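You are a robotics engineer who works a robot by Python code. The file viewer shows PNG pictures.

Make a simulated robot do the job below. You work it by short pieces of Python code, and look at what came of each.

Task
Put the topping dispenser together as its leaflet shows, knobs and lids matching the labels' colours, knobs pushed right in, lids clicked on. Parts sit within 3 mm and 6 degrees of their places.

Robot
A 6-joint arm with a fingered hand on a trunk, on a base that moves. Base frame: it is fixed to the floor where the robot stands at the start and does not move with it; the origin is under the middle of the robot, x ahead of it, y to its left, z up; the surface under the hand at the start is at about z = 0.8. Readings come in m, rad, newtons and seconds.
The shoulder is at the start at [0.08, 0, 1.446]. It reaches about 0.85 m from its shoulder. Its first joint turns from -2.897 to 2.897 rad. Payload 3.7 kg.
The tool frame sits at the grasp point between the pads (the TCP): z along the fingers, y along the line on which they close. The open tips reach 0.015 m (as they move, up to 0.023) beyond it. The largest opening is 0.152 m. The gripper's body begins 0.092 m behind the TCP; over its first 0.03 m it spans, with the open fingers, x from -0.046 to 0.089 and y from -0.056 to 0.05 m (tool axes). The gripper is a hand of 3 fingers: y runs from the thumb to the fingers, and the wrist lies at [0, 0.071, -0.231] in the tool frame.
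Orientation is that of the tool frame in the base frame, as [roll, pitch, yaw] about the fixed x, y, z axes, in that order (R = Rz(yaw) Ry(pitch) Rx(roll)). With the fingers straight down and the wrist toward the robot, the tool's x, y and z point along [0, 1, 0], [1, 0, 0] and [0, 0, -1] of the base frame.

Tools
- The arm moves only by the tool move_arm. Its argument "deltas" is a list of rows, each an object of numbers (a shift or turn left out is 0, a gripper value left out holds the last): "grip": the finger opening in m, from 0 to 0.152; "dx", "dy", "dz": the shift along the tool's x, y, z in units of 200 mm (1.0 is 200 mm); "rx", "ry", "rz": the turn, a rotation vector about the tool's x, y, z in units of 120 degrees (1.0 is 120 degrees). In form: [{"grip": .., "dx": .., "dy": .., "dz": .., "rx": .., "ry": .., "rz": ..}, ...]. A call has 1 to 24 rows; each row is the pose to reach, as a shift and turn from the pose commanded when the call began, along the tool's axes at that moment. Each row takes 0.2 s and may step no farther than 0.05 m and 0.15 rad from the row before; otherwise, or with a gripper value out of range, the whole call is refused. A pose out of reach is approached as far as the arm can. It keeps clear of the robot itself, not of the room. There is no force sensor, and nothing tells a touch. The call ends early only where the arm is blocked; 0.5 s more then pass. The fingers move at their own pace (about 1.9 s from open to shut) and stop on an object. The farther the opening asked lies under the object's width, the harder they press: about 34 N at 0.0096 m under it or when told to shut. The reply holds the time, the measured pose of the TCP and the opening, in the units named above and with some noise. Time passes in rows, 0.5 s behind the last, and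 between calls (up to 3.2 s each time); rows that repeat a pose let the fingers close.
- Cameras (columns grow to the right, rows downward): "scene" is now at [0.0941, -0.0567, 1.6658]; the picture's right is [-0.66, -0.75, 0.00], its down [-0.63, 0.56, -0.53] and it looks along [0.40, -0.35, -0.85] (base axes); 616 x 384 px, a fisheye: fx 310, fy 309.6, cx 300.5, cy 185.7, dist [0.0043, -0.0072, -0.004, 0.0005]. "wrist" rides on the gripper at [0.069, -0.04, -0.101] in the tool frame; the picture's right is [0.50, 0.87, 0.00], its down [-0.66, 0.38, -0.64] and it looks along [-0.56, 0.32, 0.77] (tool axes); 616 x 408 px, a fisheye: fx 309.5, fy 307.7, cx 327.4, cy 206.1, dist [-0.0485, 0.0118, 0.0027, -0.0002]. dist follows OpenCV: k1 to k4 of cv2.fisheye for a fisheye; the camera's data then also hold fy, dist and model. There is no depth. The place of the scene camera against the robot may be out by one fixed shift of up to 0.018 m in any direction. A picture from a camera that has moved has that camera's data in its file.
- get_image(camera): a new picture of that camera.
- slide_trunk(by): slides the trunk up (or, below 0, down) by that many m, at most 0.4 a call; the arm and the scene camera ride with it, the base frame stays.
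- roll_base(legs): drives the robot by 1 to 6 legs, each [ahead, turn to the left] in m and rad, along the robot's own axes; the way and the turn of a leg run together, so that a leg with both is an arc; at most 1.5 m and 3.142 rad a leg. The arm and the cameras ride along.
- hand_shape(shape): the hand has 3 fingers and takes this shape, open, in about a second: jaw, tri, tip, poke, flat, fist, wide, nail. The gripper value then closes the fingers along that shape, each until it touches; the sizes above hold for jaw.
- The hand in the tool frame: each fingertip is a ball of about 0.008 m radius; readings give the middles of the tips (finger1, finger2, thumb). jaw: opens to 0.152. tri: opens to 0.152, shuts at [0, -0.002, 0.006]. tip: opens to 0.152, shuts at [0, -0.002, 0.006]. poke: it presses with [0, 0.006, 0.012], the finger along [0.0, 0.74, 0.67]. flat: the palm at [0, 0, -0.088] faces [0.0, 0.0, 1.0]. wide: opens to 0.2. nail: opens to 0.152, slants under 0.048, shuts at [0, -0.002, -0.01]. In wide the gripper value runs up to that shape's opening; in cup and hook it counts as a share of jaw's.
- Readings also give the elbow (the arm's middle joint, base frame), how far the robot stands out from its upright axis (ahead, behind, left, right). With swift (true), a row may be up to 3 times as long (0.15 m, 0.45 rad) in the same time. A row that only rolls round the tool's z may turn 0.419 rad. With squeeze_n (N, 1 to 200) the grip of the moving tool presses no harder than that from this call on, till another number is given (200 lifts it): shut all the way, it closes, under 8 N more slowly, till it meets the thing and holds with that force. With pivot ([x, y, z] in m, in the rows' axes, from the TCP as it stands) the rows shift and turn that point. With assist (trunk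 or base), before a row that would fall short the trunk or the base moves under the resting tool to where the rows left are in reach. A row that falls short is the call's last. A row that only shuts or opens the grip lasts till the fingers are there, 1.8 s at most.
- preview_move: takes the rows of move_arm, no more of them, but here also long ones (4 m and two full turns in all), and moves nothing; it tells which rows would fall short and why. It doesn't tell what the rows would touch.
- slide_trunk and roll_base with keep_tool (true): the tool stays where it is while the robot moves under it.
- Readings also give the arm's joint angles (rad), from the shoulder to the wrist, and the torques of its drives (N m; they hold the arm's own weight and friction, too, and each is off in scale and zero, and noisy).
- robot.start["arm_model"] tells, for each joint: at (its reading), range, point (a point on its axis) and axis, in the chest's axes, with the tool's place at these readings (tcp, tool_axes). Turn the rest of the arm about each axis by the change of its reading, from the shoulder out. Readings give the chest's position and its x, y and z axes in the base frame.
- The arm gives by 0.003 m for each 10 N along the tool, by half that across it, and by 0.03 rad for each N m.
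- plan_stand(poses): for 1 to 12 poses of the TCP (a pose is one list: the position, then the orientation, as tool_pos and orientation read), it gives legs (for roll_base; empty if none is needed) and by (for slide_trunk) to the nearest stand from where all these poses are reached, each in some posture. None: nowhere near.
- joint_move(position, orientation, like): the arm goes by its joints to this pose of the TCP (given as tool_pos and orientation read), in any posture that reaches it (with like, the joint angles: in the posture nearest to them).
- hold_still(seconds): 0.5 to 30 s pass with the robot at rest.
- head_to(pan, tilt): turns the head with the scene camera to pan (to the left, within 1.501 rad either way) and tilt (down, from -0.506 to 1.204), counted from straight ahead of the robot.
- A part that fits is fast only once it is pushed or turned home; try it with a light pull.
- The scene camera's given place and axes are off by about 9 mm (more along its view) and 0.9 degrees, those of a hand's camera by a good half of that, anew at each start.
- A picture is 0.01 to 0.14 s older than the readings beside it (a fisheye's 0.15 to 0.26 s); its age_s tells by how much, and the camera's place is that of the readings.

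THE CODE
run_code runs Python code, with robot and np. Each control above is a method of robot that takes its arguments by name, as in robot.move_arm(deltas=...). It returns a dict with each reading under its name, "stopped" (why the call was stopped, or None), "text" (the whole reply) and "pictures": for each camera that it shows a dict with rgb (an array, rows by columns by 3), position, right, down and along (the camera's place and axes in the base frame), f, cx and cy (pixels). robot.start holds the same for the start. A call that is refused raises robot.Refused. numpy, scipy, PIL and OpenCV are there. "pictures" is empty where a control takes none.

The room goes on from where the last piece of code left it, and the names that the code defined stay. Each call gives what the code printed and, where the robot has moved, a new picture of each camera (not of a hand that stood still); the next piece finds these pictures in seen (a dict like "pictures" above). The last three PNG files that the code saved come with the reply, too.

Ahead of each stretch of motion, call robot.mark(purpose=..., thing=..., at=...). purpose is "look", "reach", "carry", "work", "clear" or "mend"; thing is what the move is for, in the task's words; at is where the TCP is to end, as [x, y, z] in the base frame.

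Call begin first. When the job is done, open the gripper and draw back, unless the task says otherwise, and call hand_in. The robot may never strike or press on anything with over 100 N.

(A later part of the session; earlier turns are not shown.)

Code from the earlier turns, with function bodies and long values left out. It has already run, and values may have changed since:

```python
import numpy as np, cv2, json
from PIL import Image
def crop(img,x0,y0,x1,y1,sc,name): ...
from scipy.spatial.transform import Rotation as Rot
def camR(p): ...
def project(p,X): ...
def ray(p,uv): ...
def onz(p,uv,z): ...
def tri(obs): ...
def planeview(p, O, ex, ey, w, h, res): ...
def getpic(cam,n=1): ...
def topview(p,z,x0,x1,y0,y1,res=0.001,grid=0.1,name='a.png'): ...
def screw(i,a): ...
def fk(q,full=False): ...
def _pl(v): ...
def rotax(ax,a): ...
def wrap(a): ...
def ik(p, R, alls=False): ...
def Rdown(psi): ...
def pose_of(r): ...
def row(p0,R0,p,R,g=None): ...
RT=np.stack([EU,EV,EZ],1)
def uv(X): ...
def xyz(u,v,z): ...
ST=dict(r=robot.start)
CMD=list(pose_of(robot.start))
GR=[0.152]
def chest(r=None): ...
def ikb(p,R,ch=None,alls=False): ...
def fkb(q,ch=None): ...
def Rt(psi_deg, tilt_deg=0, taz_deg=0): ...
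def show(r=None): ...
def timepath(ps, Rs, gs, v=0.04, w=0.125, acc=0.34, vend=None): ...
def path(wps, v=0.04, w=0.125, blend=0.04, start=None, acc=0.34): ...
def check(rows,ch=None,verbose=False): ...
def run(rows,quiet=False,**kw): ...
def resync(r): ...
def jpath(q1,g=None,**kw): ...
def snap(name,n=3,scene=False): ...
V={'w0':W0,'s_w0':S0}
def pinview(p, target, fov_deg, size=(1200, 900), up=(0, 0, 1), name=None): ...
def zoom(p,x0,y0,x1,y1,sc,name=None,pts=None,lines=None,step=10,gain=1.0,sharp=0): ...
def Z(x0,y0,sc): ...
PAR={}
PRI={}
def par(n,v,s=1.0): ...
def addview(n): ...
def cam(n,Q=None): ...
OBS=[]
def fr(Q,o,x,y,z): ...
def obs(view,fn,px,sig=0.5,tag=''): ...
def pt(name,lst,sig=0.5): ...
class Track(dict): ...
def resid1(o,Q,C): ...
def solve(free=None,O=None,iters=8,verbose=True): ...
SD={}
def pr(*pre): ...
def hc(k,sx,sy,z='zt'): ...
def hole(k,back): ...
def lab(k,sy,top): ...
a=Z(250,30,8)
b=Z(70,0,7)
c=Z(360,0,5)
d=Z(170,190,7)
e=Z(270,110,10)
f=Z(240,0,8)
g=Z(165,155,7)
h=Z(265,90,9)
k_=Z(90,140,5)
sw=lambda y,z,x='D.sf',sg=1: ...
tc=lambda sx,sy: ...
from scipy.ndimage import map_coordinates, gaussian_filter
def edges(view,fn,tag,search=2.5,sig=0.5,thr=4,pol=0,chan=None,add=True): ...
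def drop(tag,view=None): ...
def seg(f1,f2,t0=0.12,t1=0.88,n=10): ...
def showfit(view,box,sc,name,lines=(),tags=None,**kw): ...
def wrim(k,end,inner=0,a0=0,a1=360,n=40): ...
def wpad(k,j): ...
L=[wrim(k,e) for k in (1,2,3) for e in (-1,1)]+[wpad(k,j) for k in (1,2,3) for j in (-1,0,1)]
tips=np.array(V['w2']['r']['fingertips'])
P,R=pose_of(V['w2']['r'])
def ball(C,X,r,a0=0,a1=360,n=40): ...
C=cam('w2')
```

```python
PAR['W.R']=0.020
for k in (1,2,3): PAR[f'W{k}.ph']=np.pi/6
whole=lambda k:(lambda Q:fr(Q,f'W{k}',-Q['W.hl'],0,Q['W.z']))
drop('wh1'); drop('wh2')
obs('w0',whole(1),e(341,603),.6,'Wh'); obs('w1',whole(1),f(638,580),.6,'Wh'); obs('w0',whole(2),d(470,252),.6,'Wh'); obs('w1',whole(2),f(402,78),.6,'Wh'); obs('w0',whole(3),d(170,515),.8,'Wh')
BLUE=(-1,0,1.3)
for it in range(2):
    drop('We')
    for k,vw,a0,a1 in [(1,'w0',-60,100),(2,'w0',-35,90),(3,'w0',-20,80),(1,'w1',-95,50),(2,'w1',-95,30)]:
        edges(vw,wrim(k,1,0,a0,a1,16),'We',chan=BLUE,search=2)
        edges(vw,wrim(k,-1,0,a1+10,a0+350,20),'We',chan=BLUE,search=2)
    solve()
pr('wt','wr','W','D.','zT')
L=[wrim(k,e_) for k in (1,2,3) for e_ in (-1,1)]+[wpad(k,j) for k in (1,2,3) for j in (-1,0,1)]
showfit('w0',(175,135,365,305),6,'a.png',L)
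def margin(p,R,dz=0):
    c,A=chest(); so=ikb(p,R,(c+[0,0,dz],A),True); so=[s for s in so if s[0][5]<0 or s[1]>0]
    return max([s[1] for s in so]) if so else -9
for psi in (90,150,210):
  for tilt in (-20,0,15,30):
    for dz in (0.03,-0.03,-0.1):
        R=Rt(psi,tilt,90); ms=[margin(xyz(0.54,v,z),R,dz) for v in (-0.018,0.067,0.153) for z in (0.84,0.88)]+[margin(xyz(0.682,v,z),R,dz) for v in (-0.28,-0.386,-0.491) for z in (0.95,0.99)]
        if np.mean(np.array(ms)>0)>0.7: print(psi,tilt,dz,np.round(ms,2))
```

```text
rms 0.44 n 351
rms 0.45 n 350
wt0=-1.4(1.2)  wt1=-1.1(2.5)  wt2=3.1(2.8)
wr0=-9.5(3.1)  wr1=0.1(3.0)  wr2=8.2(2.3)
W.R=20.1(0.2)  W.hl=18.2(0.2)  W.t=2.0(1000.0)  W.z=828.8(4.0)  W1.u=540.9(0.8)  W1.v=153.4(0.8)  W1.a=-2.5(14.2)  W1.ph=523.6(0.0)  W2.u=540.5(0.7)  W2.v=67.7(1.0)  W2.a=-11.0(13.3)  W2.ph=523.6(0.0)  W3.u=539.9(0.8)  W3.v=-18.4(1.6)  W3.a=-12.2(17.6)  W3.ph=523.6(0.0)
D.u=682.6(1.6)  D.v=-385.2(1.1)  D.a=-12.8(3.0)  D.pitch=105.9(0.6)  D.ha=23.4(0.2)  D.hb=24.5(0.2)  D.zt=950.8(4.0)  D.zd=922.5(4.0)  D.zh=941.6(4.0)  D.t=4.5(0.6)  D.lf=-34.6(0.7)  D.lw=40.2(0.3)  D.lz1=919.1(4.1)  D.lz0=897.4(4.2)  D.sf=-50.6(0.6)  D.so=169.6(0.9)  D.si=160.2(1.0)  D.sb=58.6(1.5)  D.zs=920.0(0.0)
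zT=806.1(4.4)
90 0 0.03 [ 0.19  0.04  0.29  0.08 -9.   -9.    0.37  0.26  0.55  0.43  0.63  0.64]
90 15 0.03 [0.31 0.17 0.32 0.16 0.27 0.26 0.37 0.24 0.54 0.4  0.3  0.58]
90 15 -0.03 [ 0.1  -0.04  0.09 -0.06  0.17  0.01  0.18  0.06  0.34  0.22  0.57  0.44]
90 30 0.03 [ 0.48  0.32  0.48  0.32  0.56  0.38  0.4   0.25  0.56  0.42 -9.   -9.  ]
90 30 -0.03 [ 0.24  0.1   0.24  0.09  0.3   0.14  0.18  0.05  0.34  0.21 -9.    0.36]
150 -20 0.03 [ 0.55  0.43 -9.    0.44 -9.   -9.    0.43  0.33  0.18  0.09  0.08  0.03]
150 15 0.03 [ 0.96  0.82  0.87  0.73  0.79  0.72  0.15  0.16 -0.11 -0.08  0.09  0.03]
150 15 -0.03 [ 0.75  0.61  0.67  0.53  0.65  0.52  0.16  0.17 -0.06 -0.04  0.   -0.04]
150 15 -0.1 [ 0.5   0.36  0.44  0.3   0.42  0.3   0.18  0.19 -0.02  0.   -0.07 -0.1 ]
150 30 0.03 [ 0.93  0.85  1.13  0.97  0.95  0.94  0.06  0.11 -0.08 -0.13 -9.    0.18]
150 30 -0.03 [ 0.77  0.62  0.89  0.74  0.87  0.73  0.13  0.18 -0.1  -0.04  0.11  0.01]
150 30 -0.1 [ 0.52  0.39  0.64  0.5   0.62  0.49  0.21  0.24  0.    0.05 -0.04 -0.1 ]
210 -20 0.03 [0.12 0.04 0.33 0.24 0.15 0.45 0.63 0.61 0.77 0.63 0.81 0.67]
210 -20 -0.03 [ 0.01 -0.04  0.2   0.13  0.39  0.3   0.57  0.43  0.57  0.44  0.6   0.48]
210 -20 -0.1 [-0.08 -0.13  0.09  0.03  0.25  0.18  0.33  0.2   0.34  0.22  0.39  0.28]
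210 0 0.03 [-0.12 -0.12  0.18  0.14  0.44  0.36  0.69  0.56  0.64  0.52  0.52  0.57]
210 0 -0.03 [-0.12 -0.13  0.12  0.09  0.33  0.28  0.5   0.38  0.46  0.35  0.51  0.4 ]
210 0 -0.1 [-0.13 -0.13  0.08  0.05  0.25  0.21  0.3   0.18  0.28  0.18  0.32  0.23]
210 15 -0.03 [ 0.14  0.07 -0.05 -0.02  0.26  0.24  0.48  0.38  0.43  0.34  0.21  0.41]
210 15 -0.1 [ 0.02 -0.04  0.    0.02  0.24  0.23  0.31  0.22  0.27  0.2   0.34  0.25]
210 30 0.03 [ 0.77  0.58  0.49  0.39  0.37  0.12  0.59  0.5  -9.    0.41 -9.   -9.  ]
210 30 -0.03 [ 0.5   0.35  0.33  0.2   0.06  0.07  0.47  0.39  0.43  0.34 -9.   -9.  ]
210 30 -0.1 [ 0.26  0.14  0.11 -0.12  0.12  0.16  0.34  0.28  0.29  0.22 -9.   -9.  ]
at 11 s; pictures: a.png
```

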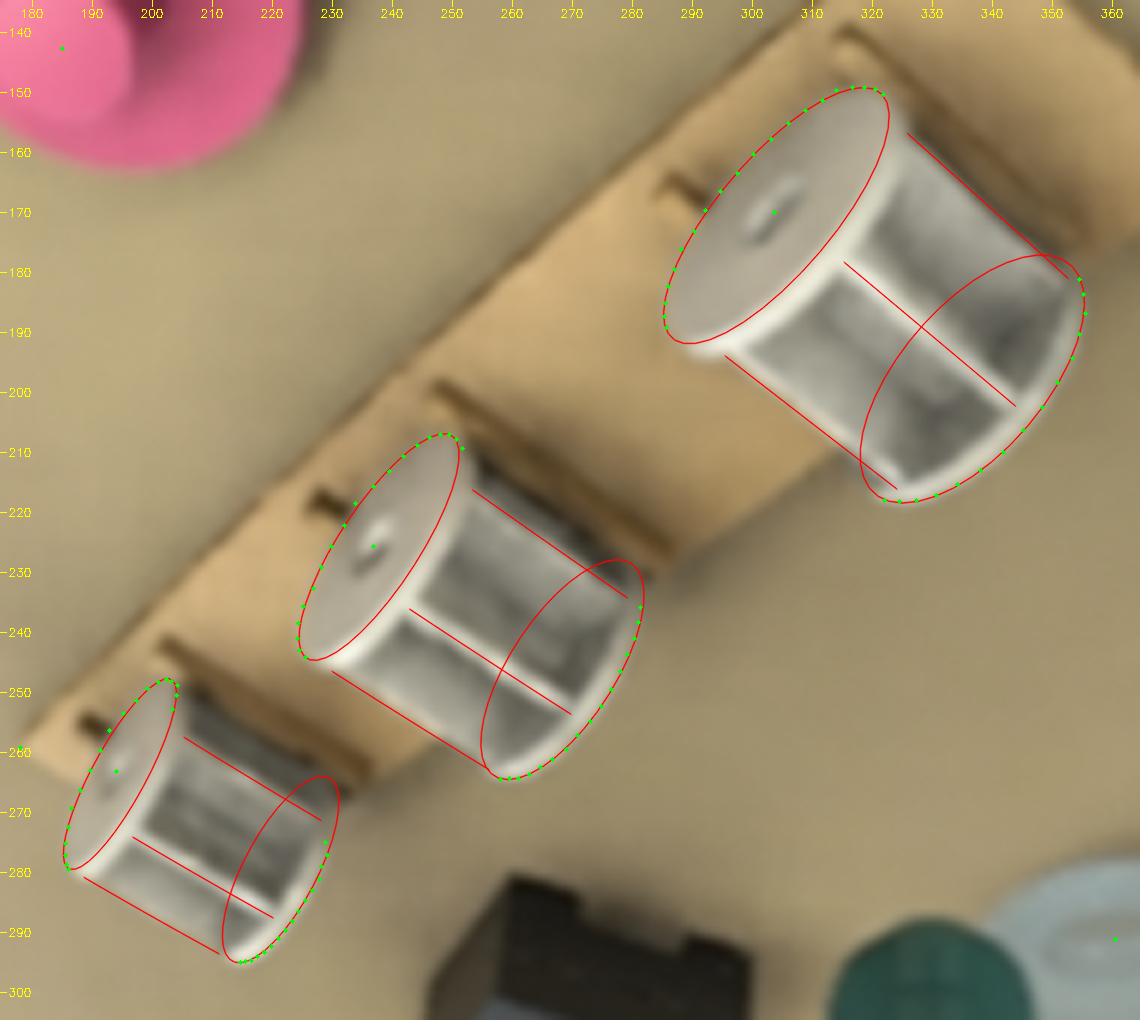

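```python
def dpt(x,y,z): return fr(PAR,'D',x,y,z)
RW=Rt(90,15,90)
PINCH=np.array([0,0.0151,0.006])
def wpose(k,h,R=RW): return fr(PAR,f'W{k}',0,0,PAR['W.z']+h)-R@PINCH
c_,A_=chest()
tgt=wpose(3,0.055)
rows=path([(xyz(0.585,-0.14,1.0)+[0,0,0.03],Rt(100,15,40),0.11),(tgt+[0,0,0.02],Rt(94,15,85),0.075),(tgt,RW,0.07)],start=(CMD[0]+[0,0,0.03],CMD[1],GR[0]),blend=0.06)
ok=check(rows,(c_+[0,0,0.03],A_))
if ok:
    robot.mark(purpose='reach',thing='first wheel',at=tgt.tolist())
    r=robot.head_to(pan=0.1,tilt=1.05); ST['r']=r
    r=robot.slide_trunk(by=0.03); ST['r']=r; CMD[0]=CMD[0]+[0,0,0.03]; show()
    snap('w3',3,scene=True)
    run(rows); snap('w4',3,scene=True)
```

```text
rows 12 min margin 0.05 max joint step 0.12 lowest elbow 1.14 end q [-0.68  0.11  1.55 -0.4  -1.85 -1.15]
t 13.3 uvz [ 0.6137 -0.2741  1.1008] psi 100.7 zdir [ 0.251 -0.05  -0.967] w 0.152 stopped None
   meas-cmd mm [-0.3  0.   0.5] deg [-0.02  0.11 -0.06] q [-0.154, 0.182, 0.0, 2.222, -0.752, -1.85, -2.138] tq [0.3, 8.28, -0.17, 3.92, -0.45, 0.44, -0.09] chest z 1.4759
   tips [[0.0735, 0.0418, 0.0067], [-0.0729, 0.0422, 0.0064], [-0.0003, -0.0844, 0.0062]]
t 16.2 uvz [ 0.5398 -0.036   0.8845] psi 89.9 zdir [ 0.     0.26  -0.966] w 0.0639 stopped None
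   meas-cmd mm [-0.1 -1.4 -1.2] deg [ 0.05 -0.   -0.06] q [-0.668, 0.101, 0.0, 1.55, -0.398, -1.841, -1.157] tq [0.11, 7.31, -0.04, 3.91, -0.25, -0.08, -0.04] chest z 1.4759
   tips [[0.033, 0.0191, 0.0054], [-0.0329, 0.0191, 0.0049], [-0.0003, -0.0392, 0.0057]]
at 16 s; pictures: scene, wrist
```

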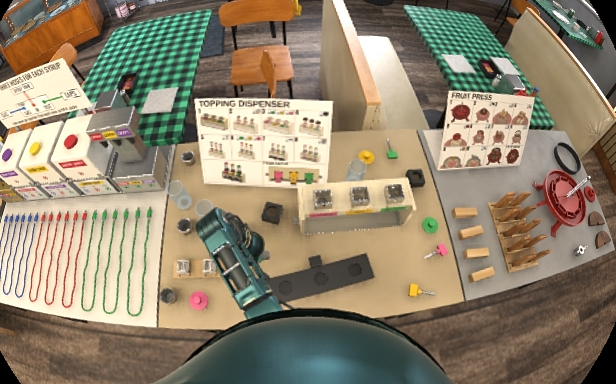

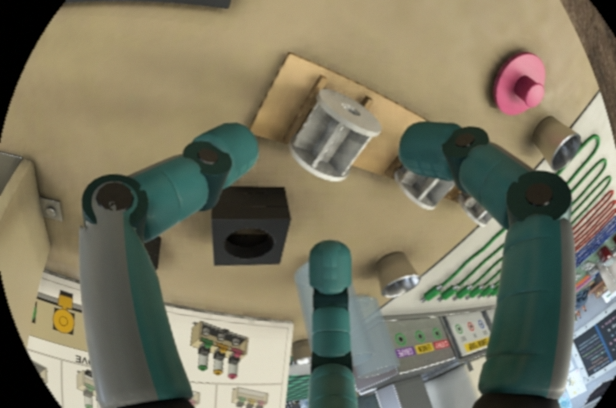

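```python
def hrim(k,inner=False):
    f=lambda Q:(Q['D.ha']-inner*Q['D.t'],Q['D.hb']-inner*Q['D.t'])
    cs=[(lambda Q,sx=sx,sy=sy:fr(Q,'D',sx*f(Q)[0],k*Q['D.pitch']+sy*f(Q)[1],Q['D.zt'])) for sx,sy in ((-1,-1),(-1,1),(1,1),(1,-1))]
    return [seg(cs[i],cs[(i+1)%4]) for i in range(4)]  # front,left,back,right
for n,v in dict(ha=0.027,hb=0.029,zt=0.835,rh=0.018).items(): par('C.'+n,v)
for o,(u,v,a_) in dict(CA=(0.7092,-0.1316,-0.33),CB=(0.6415,-0.0332,0.30)).items(): par(o+'.u',u); par(o+'.v',v); par(o+'.a',a_)
def ctop(o,z='C.zt'):
    cs=[(lambda Q,sx=sx,sy=sy:fr(Q,o,sx*Q['C.ha'],sy*Q['C.hb'],Q[z])) for sx,sy in ((-1,-1),(-1,1),(1,1),(1,-1))]
    return [seg(cs[i],cs[(i+1)%4]) for i in range(4)]
def circ(o,r,z,a0=0,a1=350,n=24,dy=None):
    a=np.radians(np.linspace(a0,a1,n)); return lambda Q:fr(Q,o,Q[r]*np.cos(a),Q[r]*np.sin(a)+(dy(Q) if dy else 0),Q[z])
LD=[s for k in (-1,0,1) for s in hrim(k)]; LC=[s for o in ('CA','CB') for s in ctop(o)+ctop(o,'zT')+[circ(o,'C.rh','C.zt')]]
showfit('w4',(195,40,500,280),4,'a.png',L+LC,gain=1.3)
showfit('w3',(110,0,500,215),3,'b.png',LD+LC,gain=1.3)
showfit('s_w4',(160,120,470,330),4,'c.png',LD+LC+L,gain=1.3);
```

```text
at 16 s; pictures: a.png, b.png, c.png
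```

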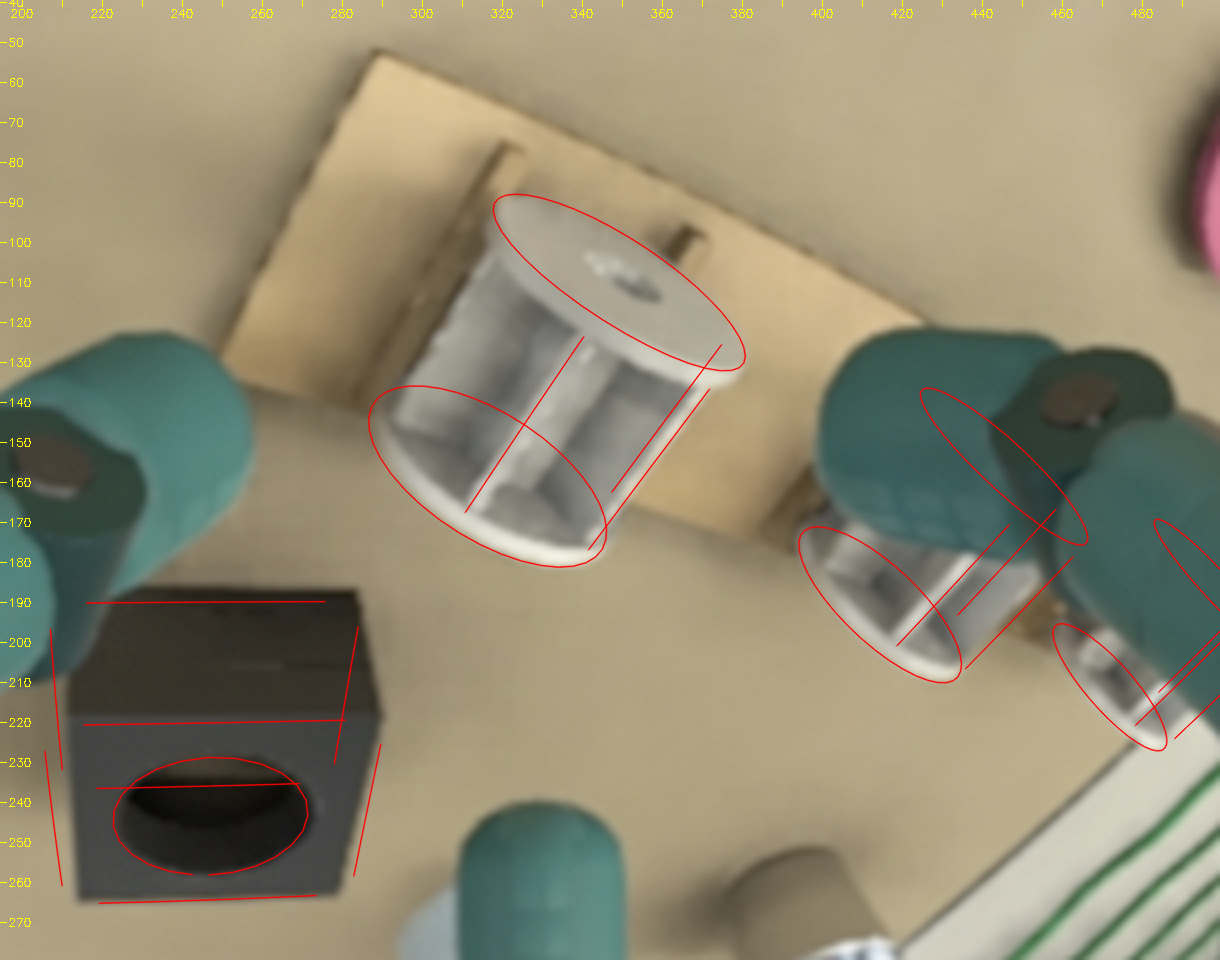

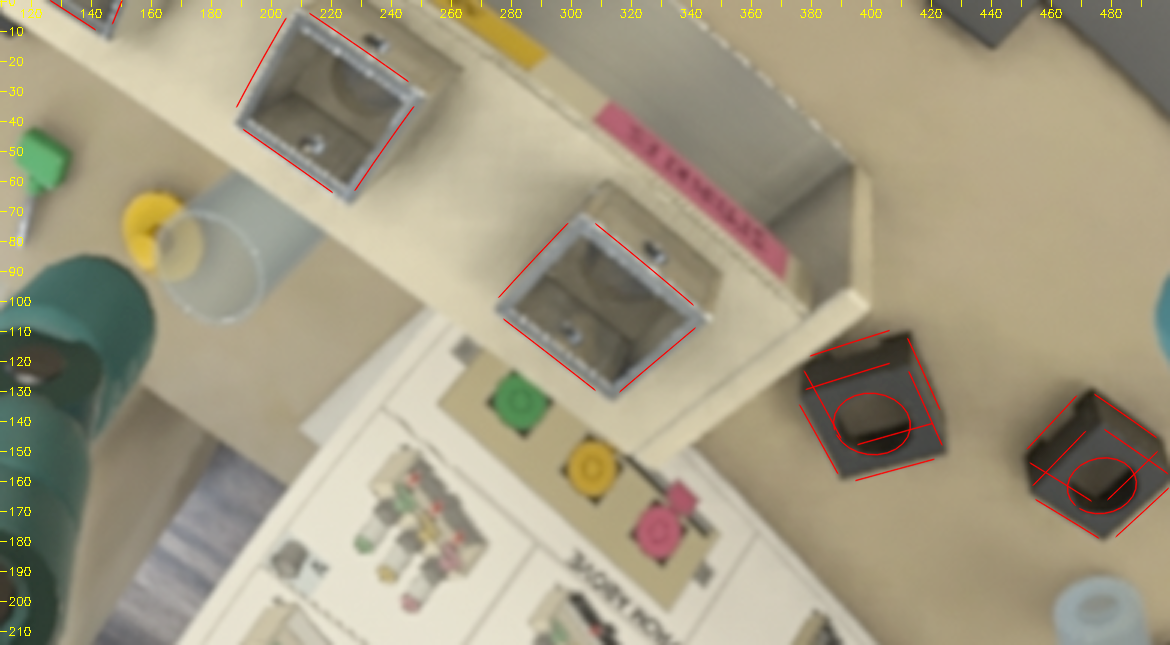

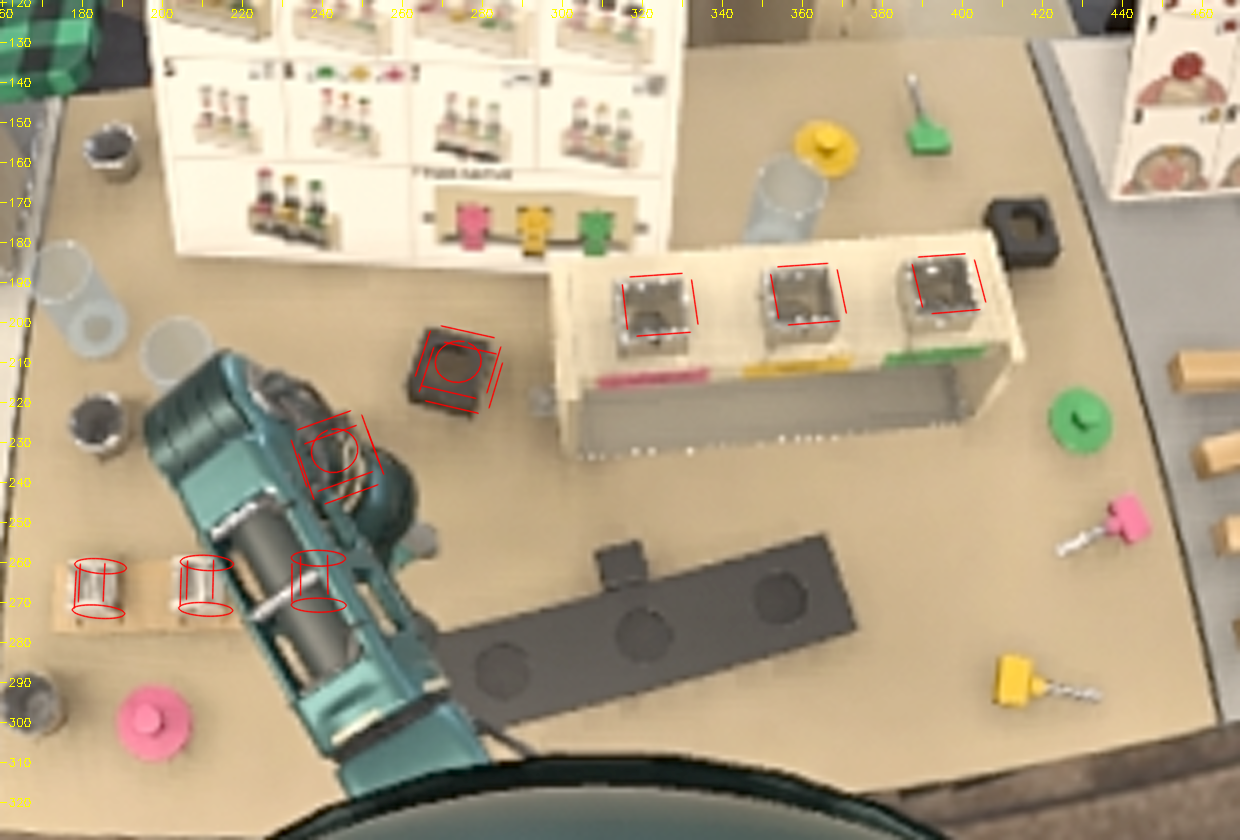

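```python
p=getpic('wrist',3); print(p['position']-V['w4']['position'],p['along']-V['w4']['along'],p['age_s'],np.abs(p['rgb'].astype(float)-V['w4']['rgb']).mean())
fl=cv2.calcOpticalFlowFarneback(cv2.cvtColor(V['w4']['rgb'],cv2.COLOR_RGB2GRAY),cv2.cvtColor(p['rgb'],cv2.COLOR_RGB2GRAY),None,0.5,3,21,5,7,1.5,0)
print('flow wheel',fl[100:170,300:370].mean((0,1)),'finger',fl[125:170,400:440].mean((0,1)))
V['w4']['rgb']=p['rgb']; 
for k in ('position','right','down','along'): V['w4'][k]=p[k]
for i in range(3): par(f'sc{i}',0,0.008)
_cam0=cam
def cam(n,Q=None):
    Q=Q or PAR; o=_cam0(n,Q)
    if n.startswith('s_'): o['position']=o['position']+np.array(V[n]['r']['chest axes']).T@np.array([Q[f'sc{i}'] for i in range(3)])
    return o
a=Z(195,40,4); b=Z(160,120,4)
pt('rackFR2',[('w4',a(378,53)),('w0',d(58,487))]); obs('w4',whole(3),a(623,277),.6,'Wh')
for fn,px in [(tc(1,-1),b(826,532)),(tc(-1,-1),b(859,629)),(lab(1,1,1),b(597,376)),(lab(-1,-1,1),b(985,346)),(sw('D.so','D.zd','D.sf',-1),b(1028,358))]: obs('s_w4',fn,px,0.6,'D')
for nm,px in [('lidP',b(147,717)),('leaf',b(177,255)),('gtip',b(912,76)),('trayrec',b(502,669)),('rackFL',b(52,632))]: obs('s_w4',lambda Q,name=nm:RT@np.array([Q[f'{name}.{i}'] for i in range(3)]),px,0.6,nm)
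PAR['C.hb']=0.0265
solve()
for it in range(3):
    drop('We','w4'); drop('De'); drop('Ce')
    edges('w4',wrim(3,1,0,-90,50,20),'We',chan=BLUE,search=2); edges('w4',wrim(3,-1,0,70,230,20),'We',chan=BLUE,search=2); edges('w4',wrim(2,1,0,-90,30,12),'We',chan=BLUE,search=2)
    for vw in ('w2','w3'):
        for k in (0,1):
            for i,s in enumerate(hrim(k)): edges(vw,s,'De',search=1.8,chan=(1,0,-1) if i==0 else None,sig=0.5 if i else 1.0,thr=3)
    for vw,os_ in (('w2',('CA','CB')),('w3',('CA','CB')),('w4',('CB',)),('w0',('CB',))):
        for o in os_:
            for s in ctop(o): edges(vw,s,'Ce',search=4 if it==0 else 2)
    edges('w4',circ('CB','C.rh','C.zt',-100,100),'Ce'); edges('w0',circ('CB','C.rh','C.zt'),'Ce')
    edges('w4',ctop('CB','zT')[0],'Ce',search=4)
    solve()
pr('wt','wr','st','sr','sc','W','D.','zT','C','T.','w4','w2','w3')
showfit('w4',(195,40,500,280),4,'a.png',L+LC,gain=1.3)
showfit('w2',(150,0,520,215),4,'b.png',LD+LC,gain=1.3);
```

```text
[0. 0. 0.] [0. 0. 0.] 0.218 4.292248907138613
flow wheel [-0.00013106 -0.00626304] finger [0.00133604 0.01392602]
rms 0.46 n 376
rms 0.77 n 823
  off w3 De [-1.3 -1.3 -1.3]
  off w2 Ce [-0.4 -0.9  2.8  1.9  0.5]
  off w3 Ce [0.2 0.1 0.1 2.2]
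  off w0 Ce [ 0.2  0.2 -4.  -4.   0.4  0.1]
  off w0 Ce [ 0.2 -3.7 -3.2 -3.2  1.7  3.3]
rms 0.57 n 845
  off w3 De [-1.6 -1.4 -1.5]
rms 0.55 n 844
  off w3 De [-1.6 -1.5 -1.6]
wt0=-1.8(0.8)  wt1=-0.2(1.5)  wt2=2.7(1.6)
wr0=-7.4(2.1)  wr1=0.6(2.1)  wr2=9.2(1.6)
st0=0.9(3.9)  st1=-5.3(4.8)  st2=-6.5(5.2)
sr0=6.5(4.2)  sr1=1.2(3.7)  sr2=2.4(2.2)
sc0=7.0(2.4)  sc1=-0.1(2.4)  sc2=8.2(5.8)
W.R=20.1(0.2)  W.hl=18.2(0.1)  W.t=2.0(1000.0)  W.z=828.9(2.1)  W1.u=541.0(0.6)  W1.v=153.3(0.7)  W1.a=-4.4(14.0)  W1.ph=523.6(0.0)  W2.u=540.4(0.6)  W2.v=67.4(0.7)  W2.a=-14.2(12.6)  W2.ph=523.6(0.0)  W3.u=539.9(0.6)  W3.v=-18.1(0.7)  W3.a=-4.7(10.0)  W3.ph=523.6(0.0)
D.u=682.6(1.2)  D.v=-385.3(0.9)  D.a=-11.4(2.3)  D.pitch=106.1(0.5)  D.ha=23.3(0.1)  D.hb=24.7(0.1)  D.zt=951.6(2.3)  D.zd=922.9(2.4)  D.zh=942.2(2.4)  D.t=4.5(0.5)  D.lf=-34.7(0.7)  D.lw=40.2(0.3)  D.lz1=919.6(2.6)  D.lz0=897.8(2.7)  D.sf=-50.6(0.5)  D.so=170.2(0.8)  D.si=160.7(0.9)  D.sb=58.7(1.5)  D.zs=920.0(0.0)
zT=803.6(2.2)
C.ha=27.9(0.1)  C.hb=26.8(0.1)  C.zt=834.9(2.1)  C.rh=18.2(0.2)  CA.u=708.9(0.7)  CA.v=-130.7(0.8)  CA.a=-348.0(8.9)  CB.u=641.0(0.6)  CB.v=-32.7(0.7)  CB.a=269.2(5.4)
T.u=484.9(0.9)  T.v=-258.9(1.0)  T.a=168.7(3.6)  T.ha=40.1(0.4)  T.hb=157.1(0.8)  T.z=813.8(2.5)
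w4.t0=-0.3(0.4)  w4.r0=0.7(1.4)  w4.t1=-0.1(0.5)  w4.r1=0.6(1.4)  w4.t2=0.1(0.4)  w4.r2=-0.5(1.4)
w2.t0=-0.3(0.5)  w2.r0=-1.7(1.1)  w2.t1=0.5(0.4)  w2.r1=1.0(1.3)  w2.t2=0.2(0.4)  w2.r2=1.2(1.2)
w3.t0=0.2(0.5)  w3.r0=1.2(1.2)  w3.t1=-0.5(0.4)  w3.r1=-1.1(1.3)  w3.t2=-0.1(0.5)  w3.r2=-1.1(1.2)
at 16 s; pictures: a.png, b.png
```

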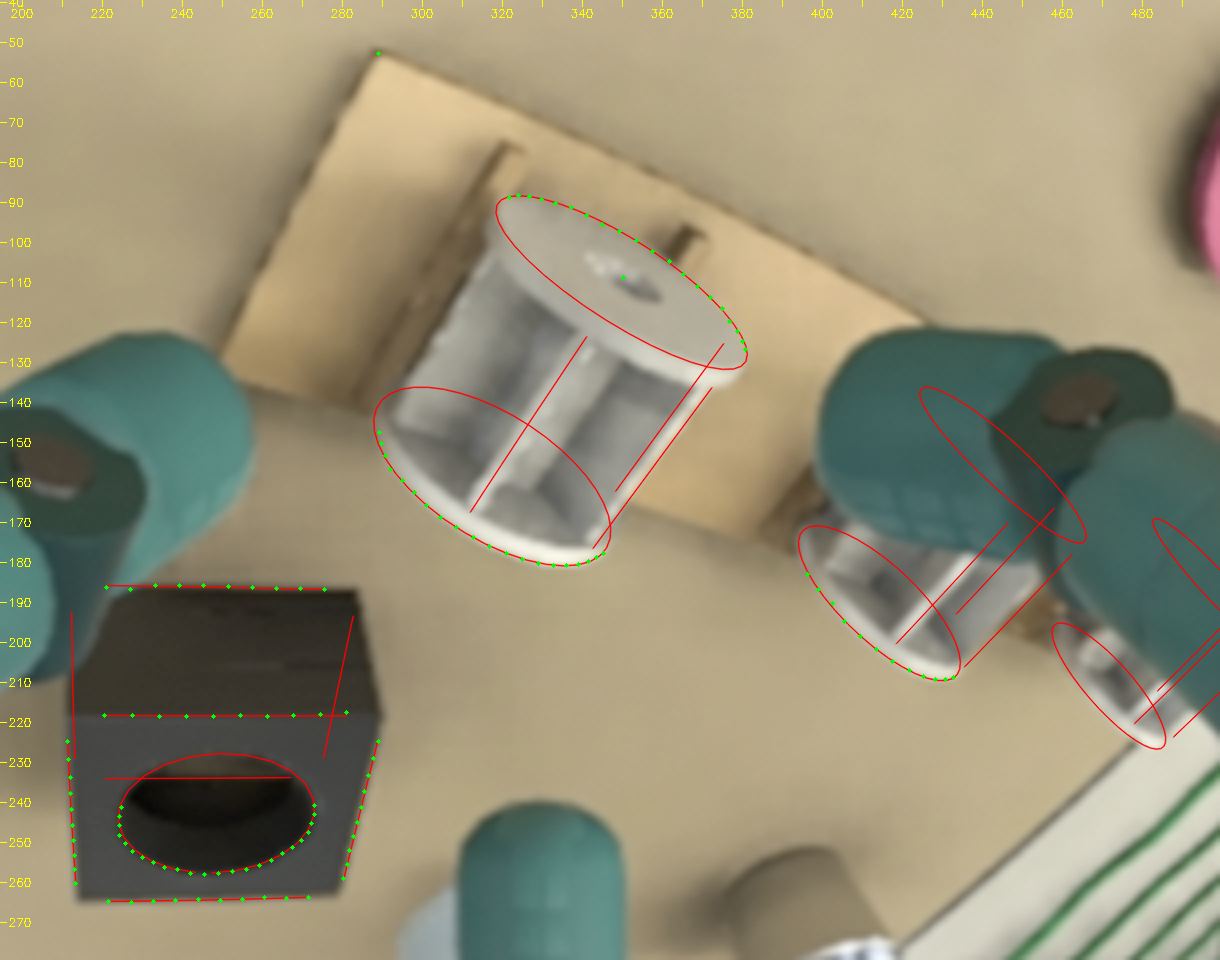

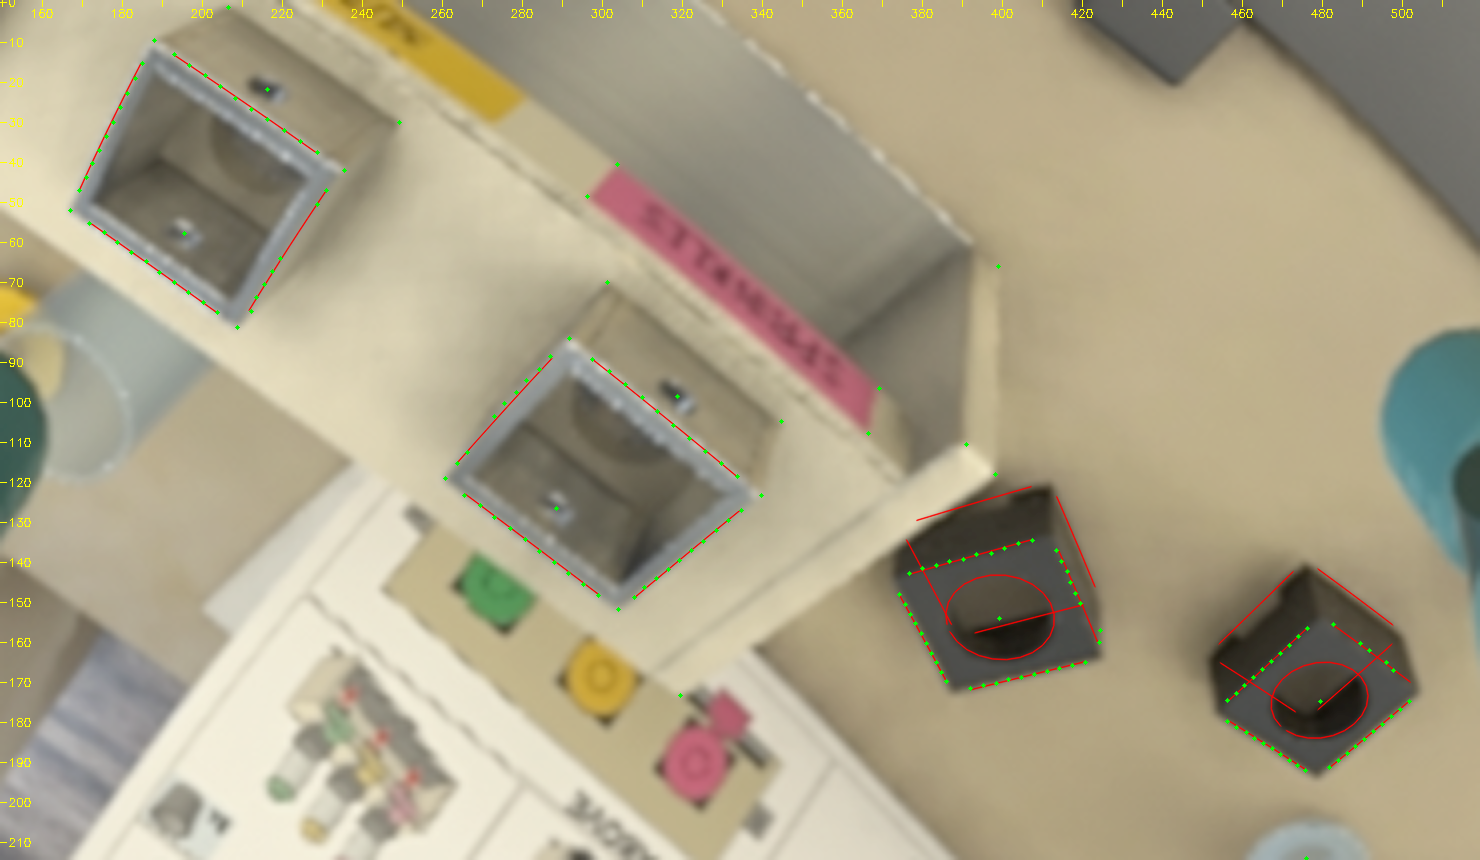

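```python
def tipsb(n): 
    P,R=pose_of(V[n]['r']); return [P+R@t for t in np.array(V[n]['r']['fingertips'])]
C=cam('w4'); zoom(C,60,90,600,408,2,'a.png',lines=[ball(C,t,0.008) for t in tipsb('w4')],step=20,gain=1.3)
zoom(C,325,85,385,135,16,'b.png',sharp=1.0)
def camtool(n):
    C=dict(cam(n)); P,R=pose_of(V[n]['r']); C['position']=R.T@(C['position']-P)
    for k in ('right','down','along'): C[k]=R.T@C[k]
    return C
CT=camtool('w4'); print(CT['position'],CT['along'])
def fingerpt(CT,px,ang,off):
    er=np.array([np.cos(ang),np.sin(ang),0]); et=np.cross([0,0,1],er); d=ray(CT,px); s=np.sign(CT['position']@et)*off
    X=CT['position']+d*(s-CT['position']@et)/(d@et); return np.round([X@er,X[2]],4)
for nm,px,ang in [('f1 DIP',(464,139),30),('f1 PIP',(540,193),30),('th DIP',(208,156),270),('th PIP',(115,198),270)]: print(nm,fingerpt(CT,px,np.radians(ang),0.011))
for nm,px,ang in [('open f1 DIP',(535,118),30),('f1 PIP',(566,194),30),('th DIP',(122,121),270),('th PIP',(97,197),270)]: print(nm,fingerpt(CT,px,np.radians(ang),0.011))
```

```text
[ 0.06722897 -0.0405482  -0.09917902] [-0.56180845  0.32337469  0.76144605]
f1 DIP [ 0.0547 -0.0179]
f1 PIP [ 0.0636 -0.0513]
th DIP [ 0.0493 -0.0234]
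th PIP [ 0.0654 -0.053 ]
open f1 DIP [ 0.0801 -0.0232]
f1 PIP [ 0.0695 -0.0553]
th DIP [ 0.0809 -0.0242]
th PIP [ 0.0696 -0.0551]
at 16 s; pictures: a.png, b.png
```

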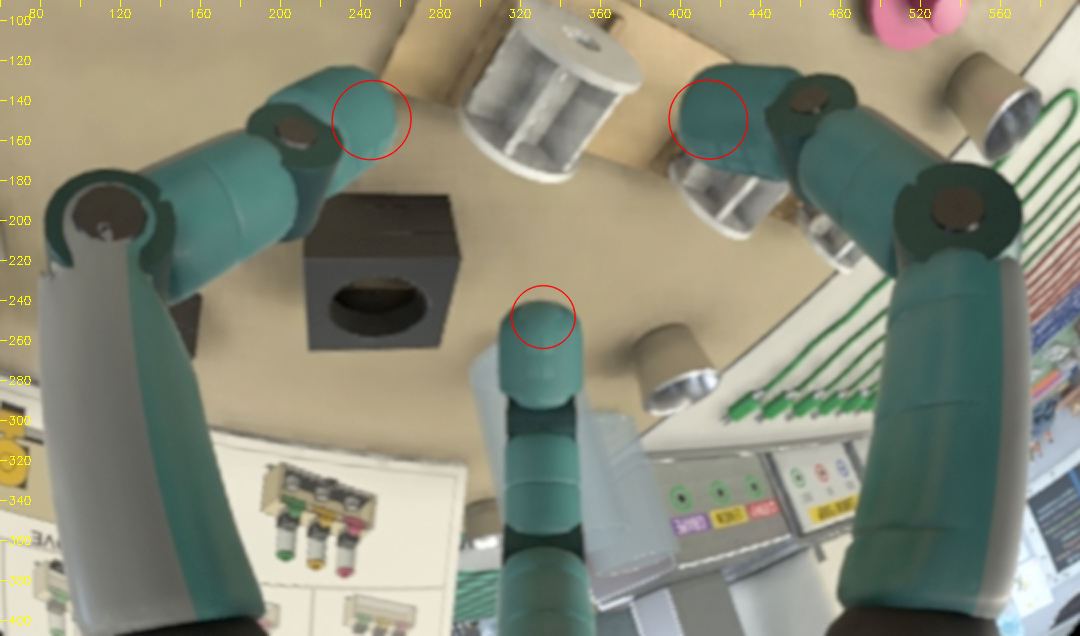

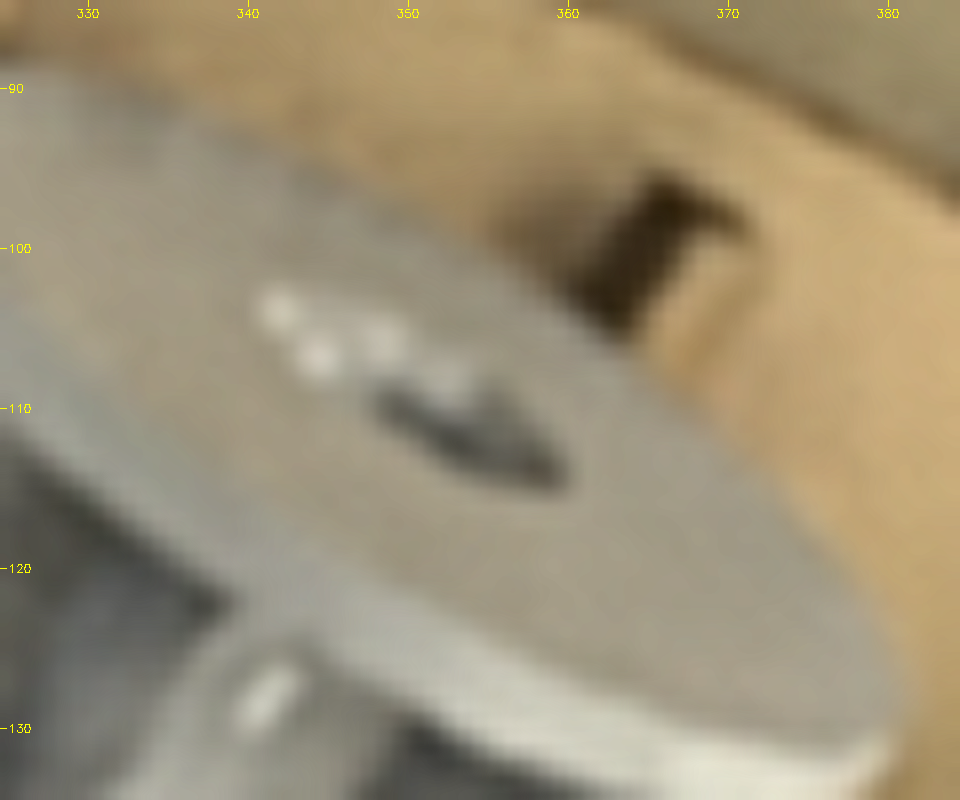

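```python
def off(): return np.array(ST['r']['tool_pos'])-CMD[0]
def grip(g,n=1,**kw): return run([(CMD[0],CMD[1],g)]*n,**kw)
o=off()*0.7
tgt=wpose(3,0.0135)-o
rows=path([(tgt,RW,0.07)],v=0.025); check(rows)
robot.mark(purpose='reach',thing='first wheel',at=tgt.tolist())
run(rows); snap('w5',2)
grip(0.047,squeeze_n=15); snap('w6',3)
showfit('w5',(230,90,450,290),5,'a.png',L[4:6]); showfit('w6',(230,90,450,290),5,'b.png',L[4:6]);
```

```text
rows 5 min margin 0.17 max joint step 0.06 lowest elbow 1.14 end q [-0.68  0.12  1.37 -0.38 -1.7  -1.09]
t 17.5 uvz [ 0.5412 -0.0326  0.8438] psi 89.9 zdir [ 0.     0.26  -0.966] w 0.0701 stopped None
   meas-cmd mm [ 1.3  0.7 -1.4] deg [ 0.05 -0.   -0.06] q [-0.677, 0.127, 0.0, 1.361, -0.384, -1.696, -1.087] tq [0.29, 6.97, -0.25, 4.58, -0.3, -0.09, -0.04] chest z 1.4759
   tips [[0.0376, 0.0223, 0.0065], [-0.0391, 0.0217, 0.006], [0.0003, -0.0433, 0.0059]]
t 19.0 uvz [ 0.541  -0.0328  0.8439] psi 89.9 zdir [ 0.     0.259 -0.966] w 0.0455 stopped None
   meas-cmd mm [ 1.   0.5 -1.3] deg [-0.01  0.   -0.06] q [-0.677, 0.126, 0.0, 1.363, -0.384, -1.696, -1.087] tq [0.28, 7.44, -0.53, 4.17, -0.33, -0.2, -0.09] chest z 1.4759
   tips [[0.0274, 0.0149, 0.0069], [-0.0269, 0.0162, 0.0065], [0.0, -0.0304, 0.0059]]
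at 19 s; pictures: scene, wrist, a.png, b.png
```

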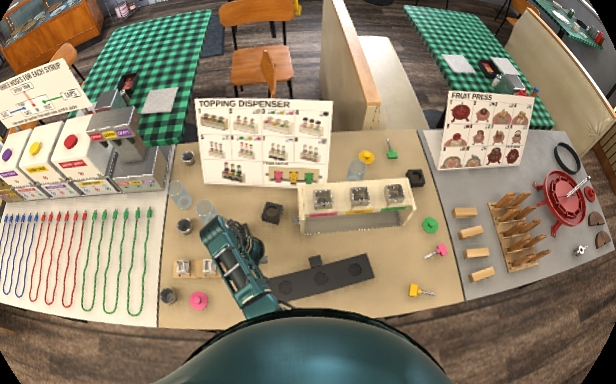

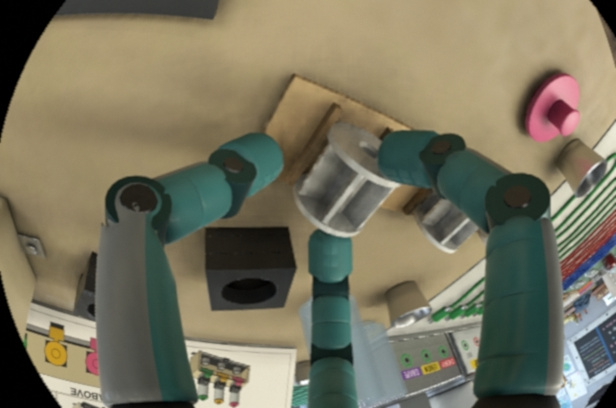

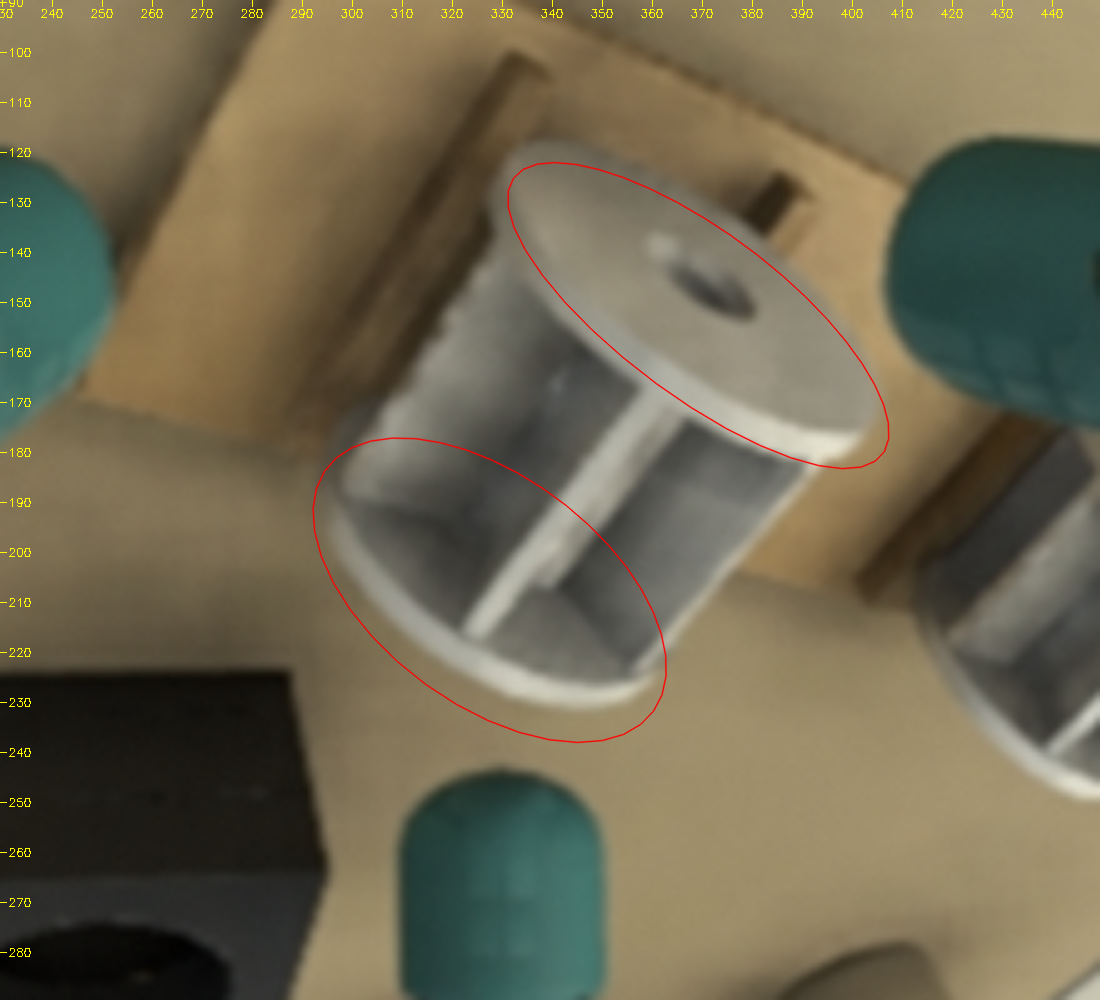

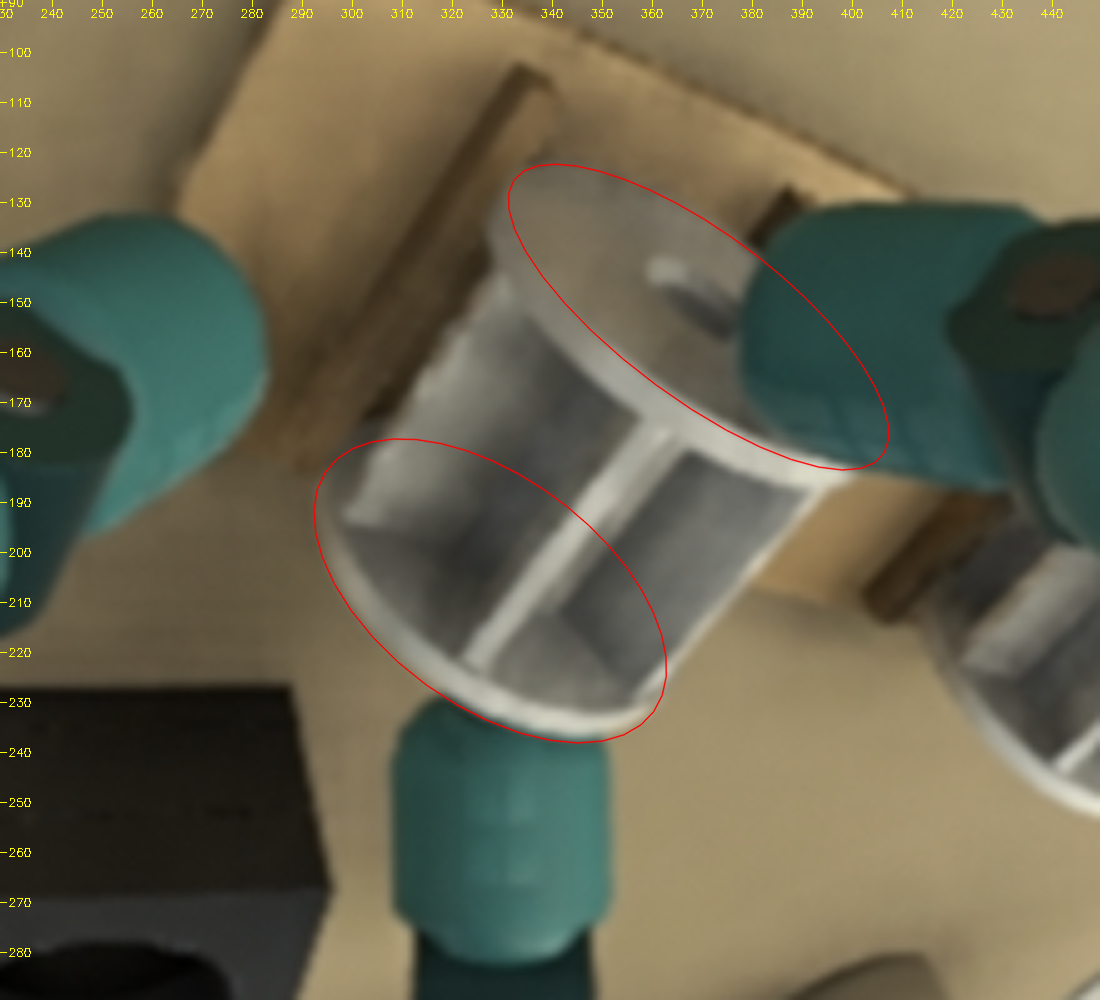

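```python
robot.mark(purpose='carry',thing='first wheel',at=dpt(0,PAR['D.pitch'],0.99).tolist())
grip(0.038,squeeze_n=15); snap('w7',3)
showfit('w7',(230,90,450,290),5,'a.png',L[4:6]);
```

```text
t 20.3 uvz [ 0.541  -0.0325  0.8442] psi 89.9 zdir [ 0.     0.26  -0.966] w 0.0401 stopped None
   meas-cmd mm [ 1.   0.7 -1. ] deg [ 0.05 -0.   -0.06] q [-0.677, 0.126, 0.0, 1.365, -0.384, -1.696, -1.087] tq [0.56, 7.3, -0.33, 3.76, -0.34, -0.17, -0.11] chest z 1.476
   tips [[0.0258, 0.0132, 0.0072], [-0.0252, 0.0152, 0.0059], [0.0, -0.0273, 0.0052]]
at 20 s; pictures: scene, wrist, a.png
```

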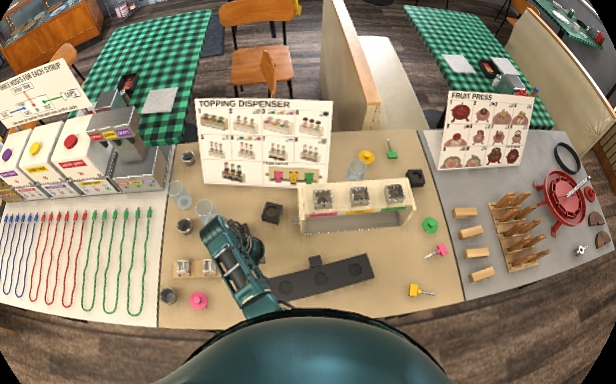

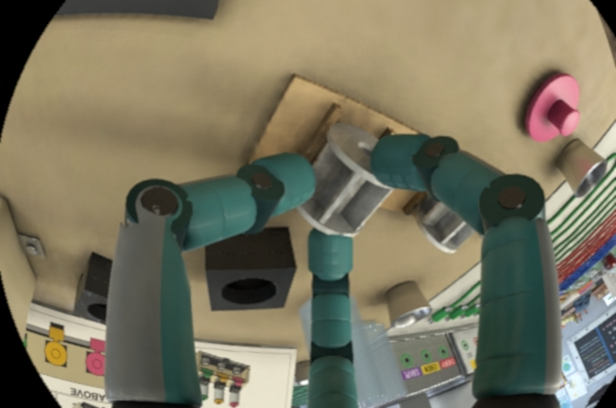

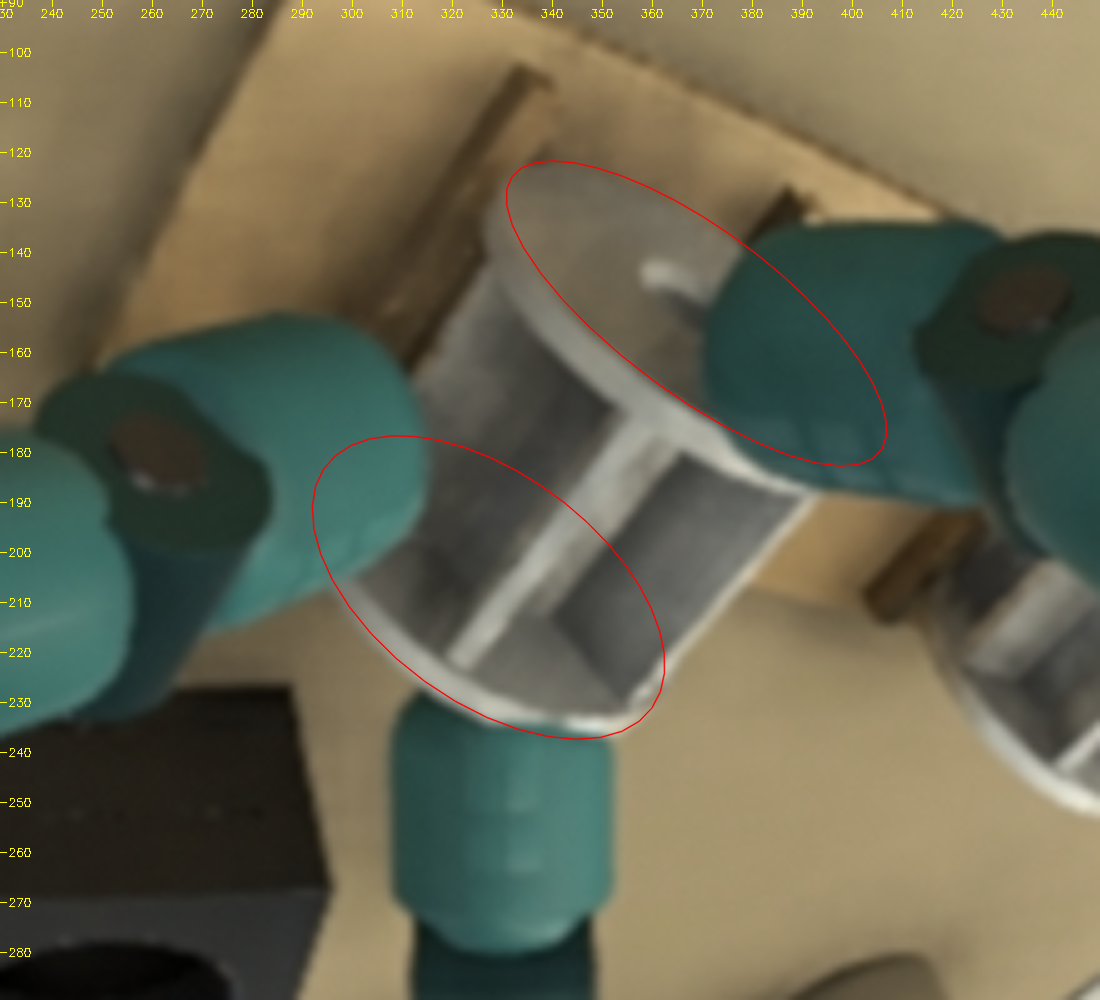

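```python
snap('w8',3); print(V['w8']['position']-V['w7']['position'])
C=cam('w8'); zoom(C,230,90,450,290,5,'a.png',lines=[ball(C,t,0.008) for t in tipsb('w8')]+[l(PAR) for l in L[4:6]]);
```

```text
[0. 0. 0.]
at 20 s; pictures: a.png
```

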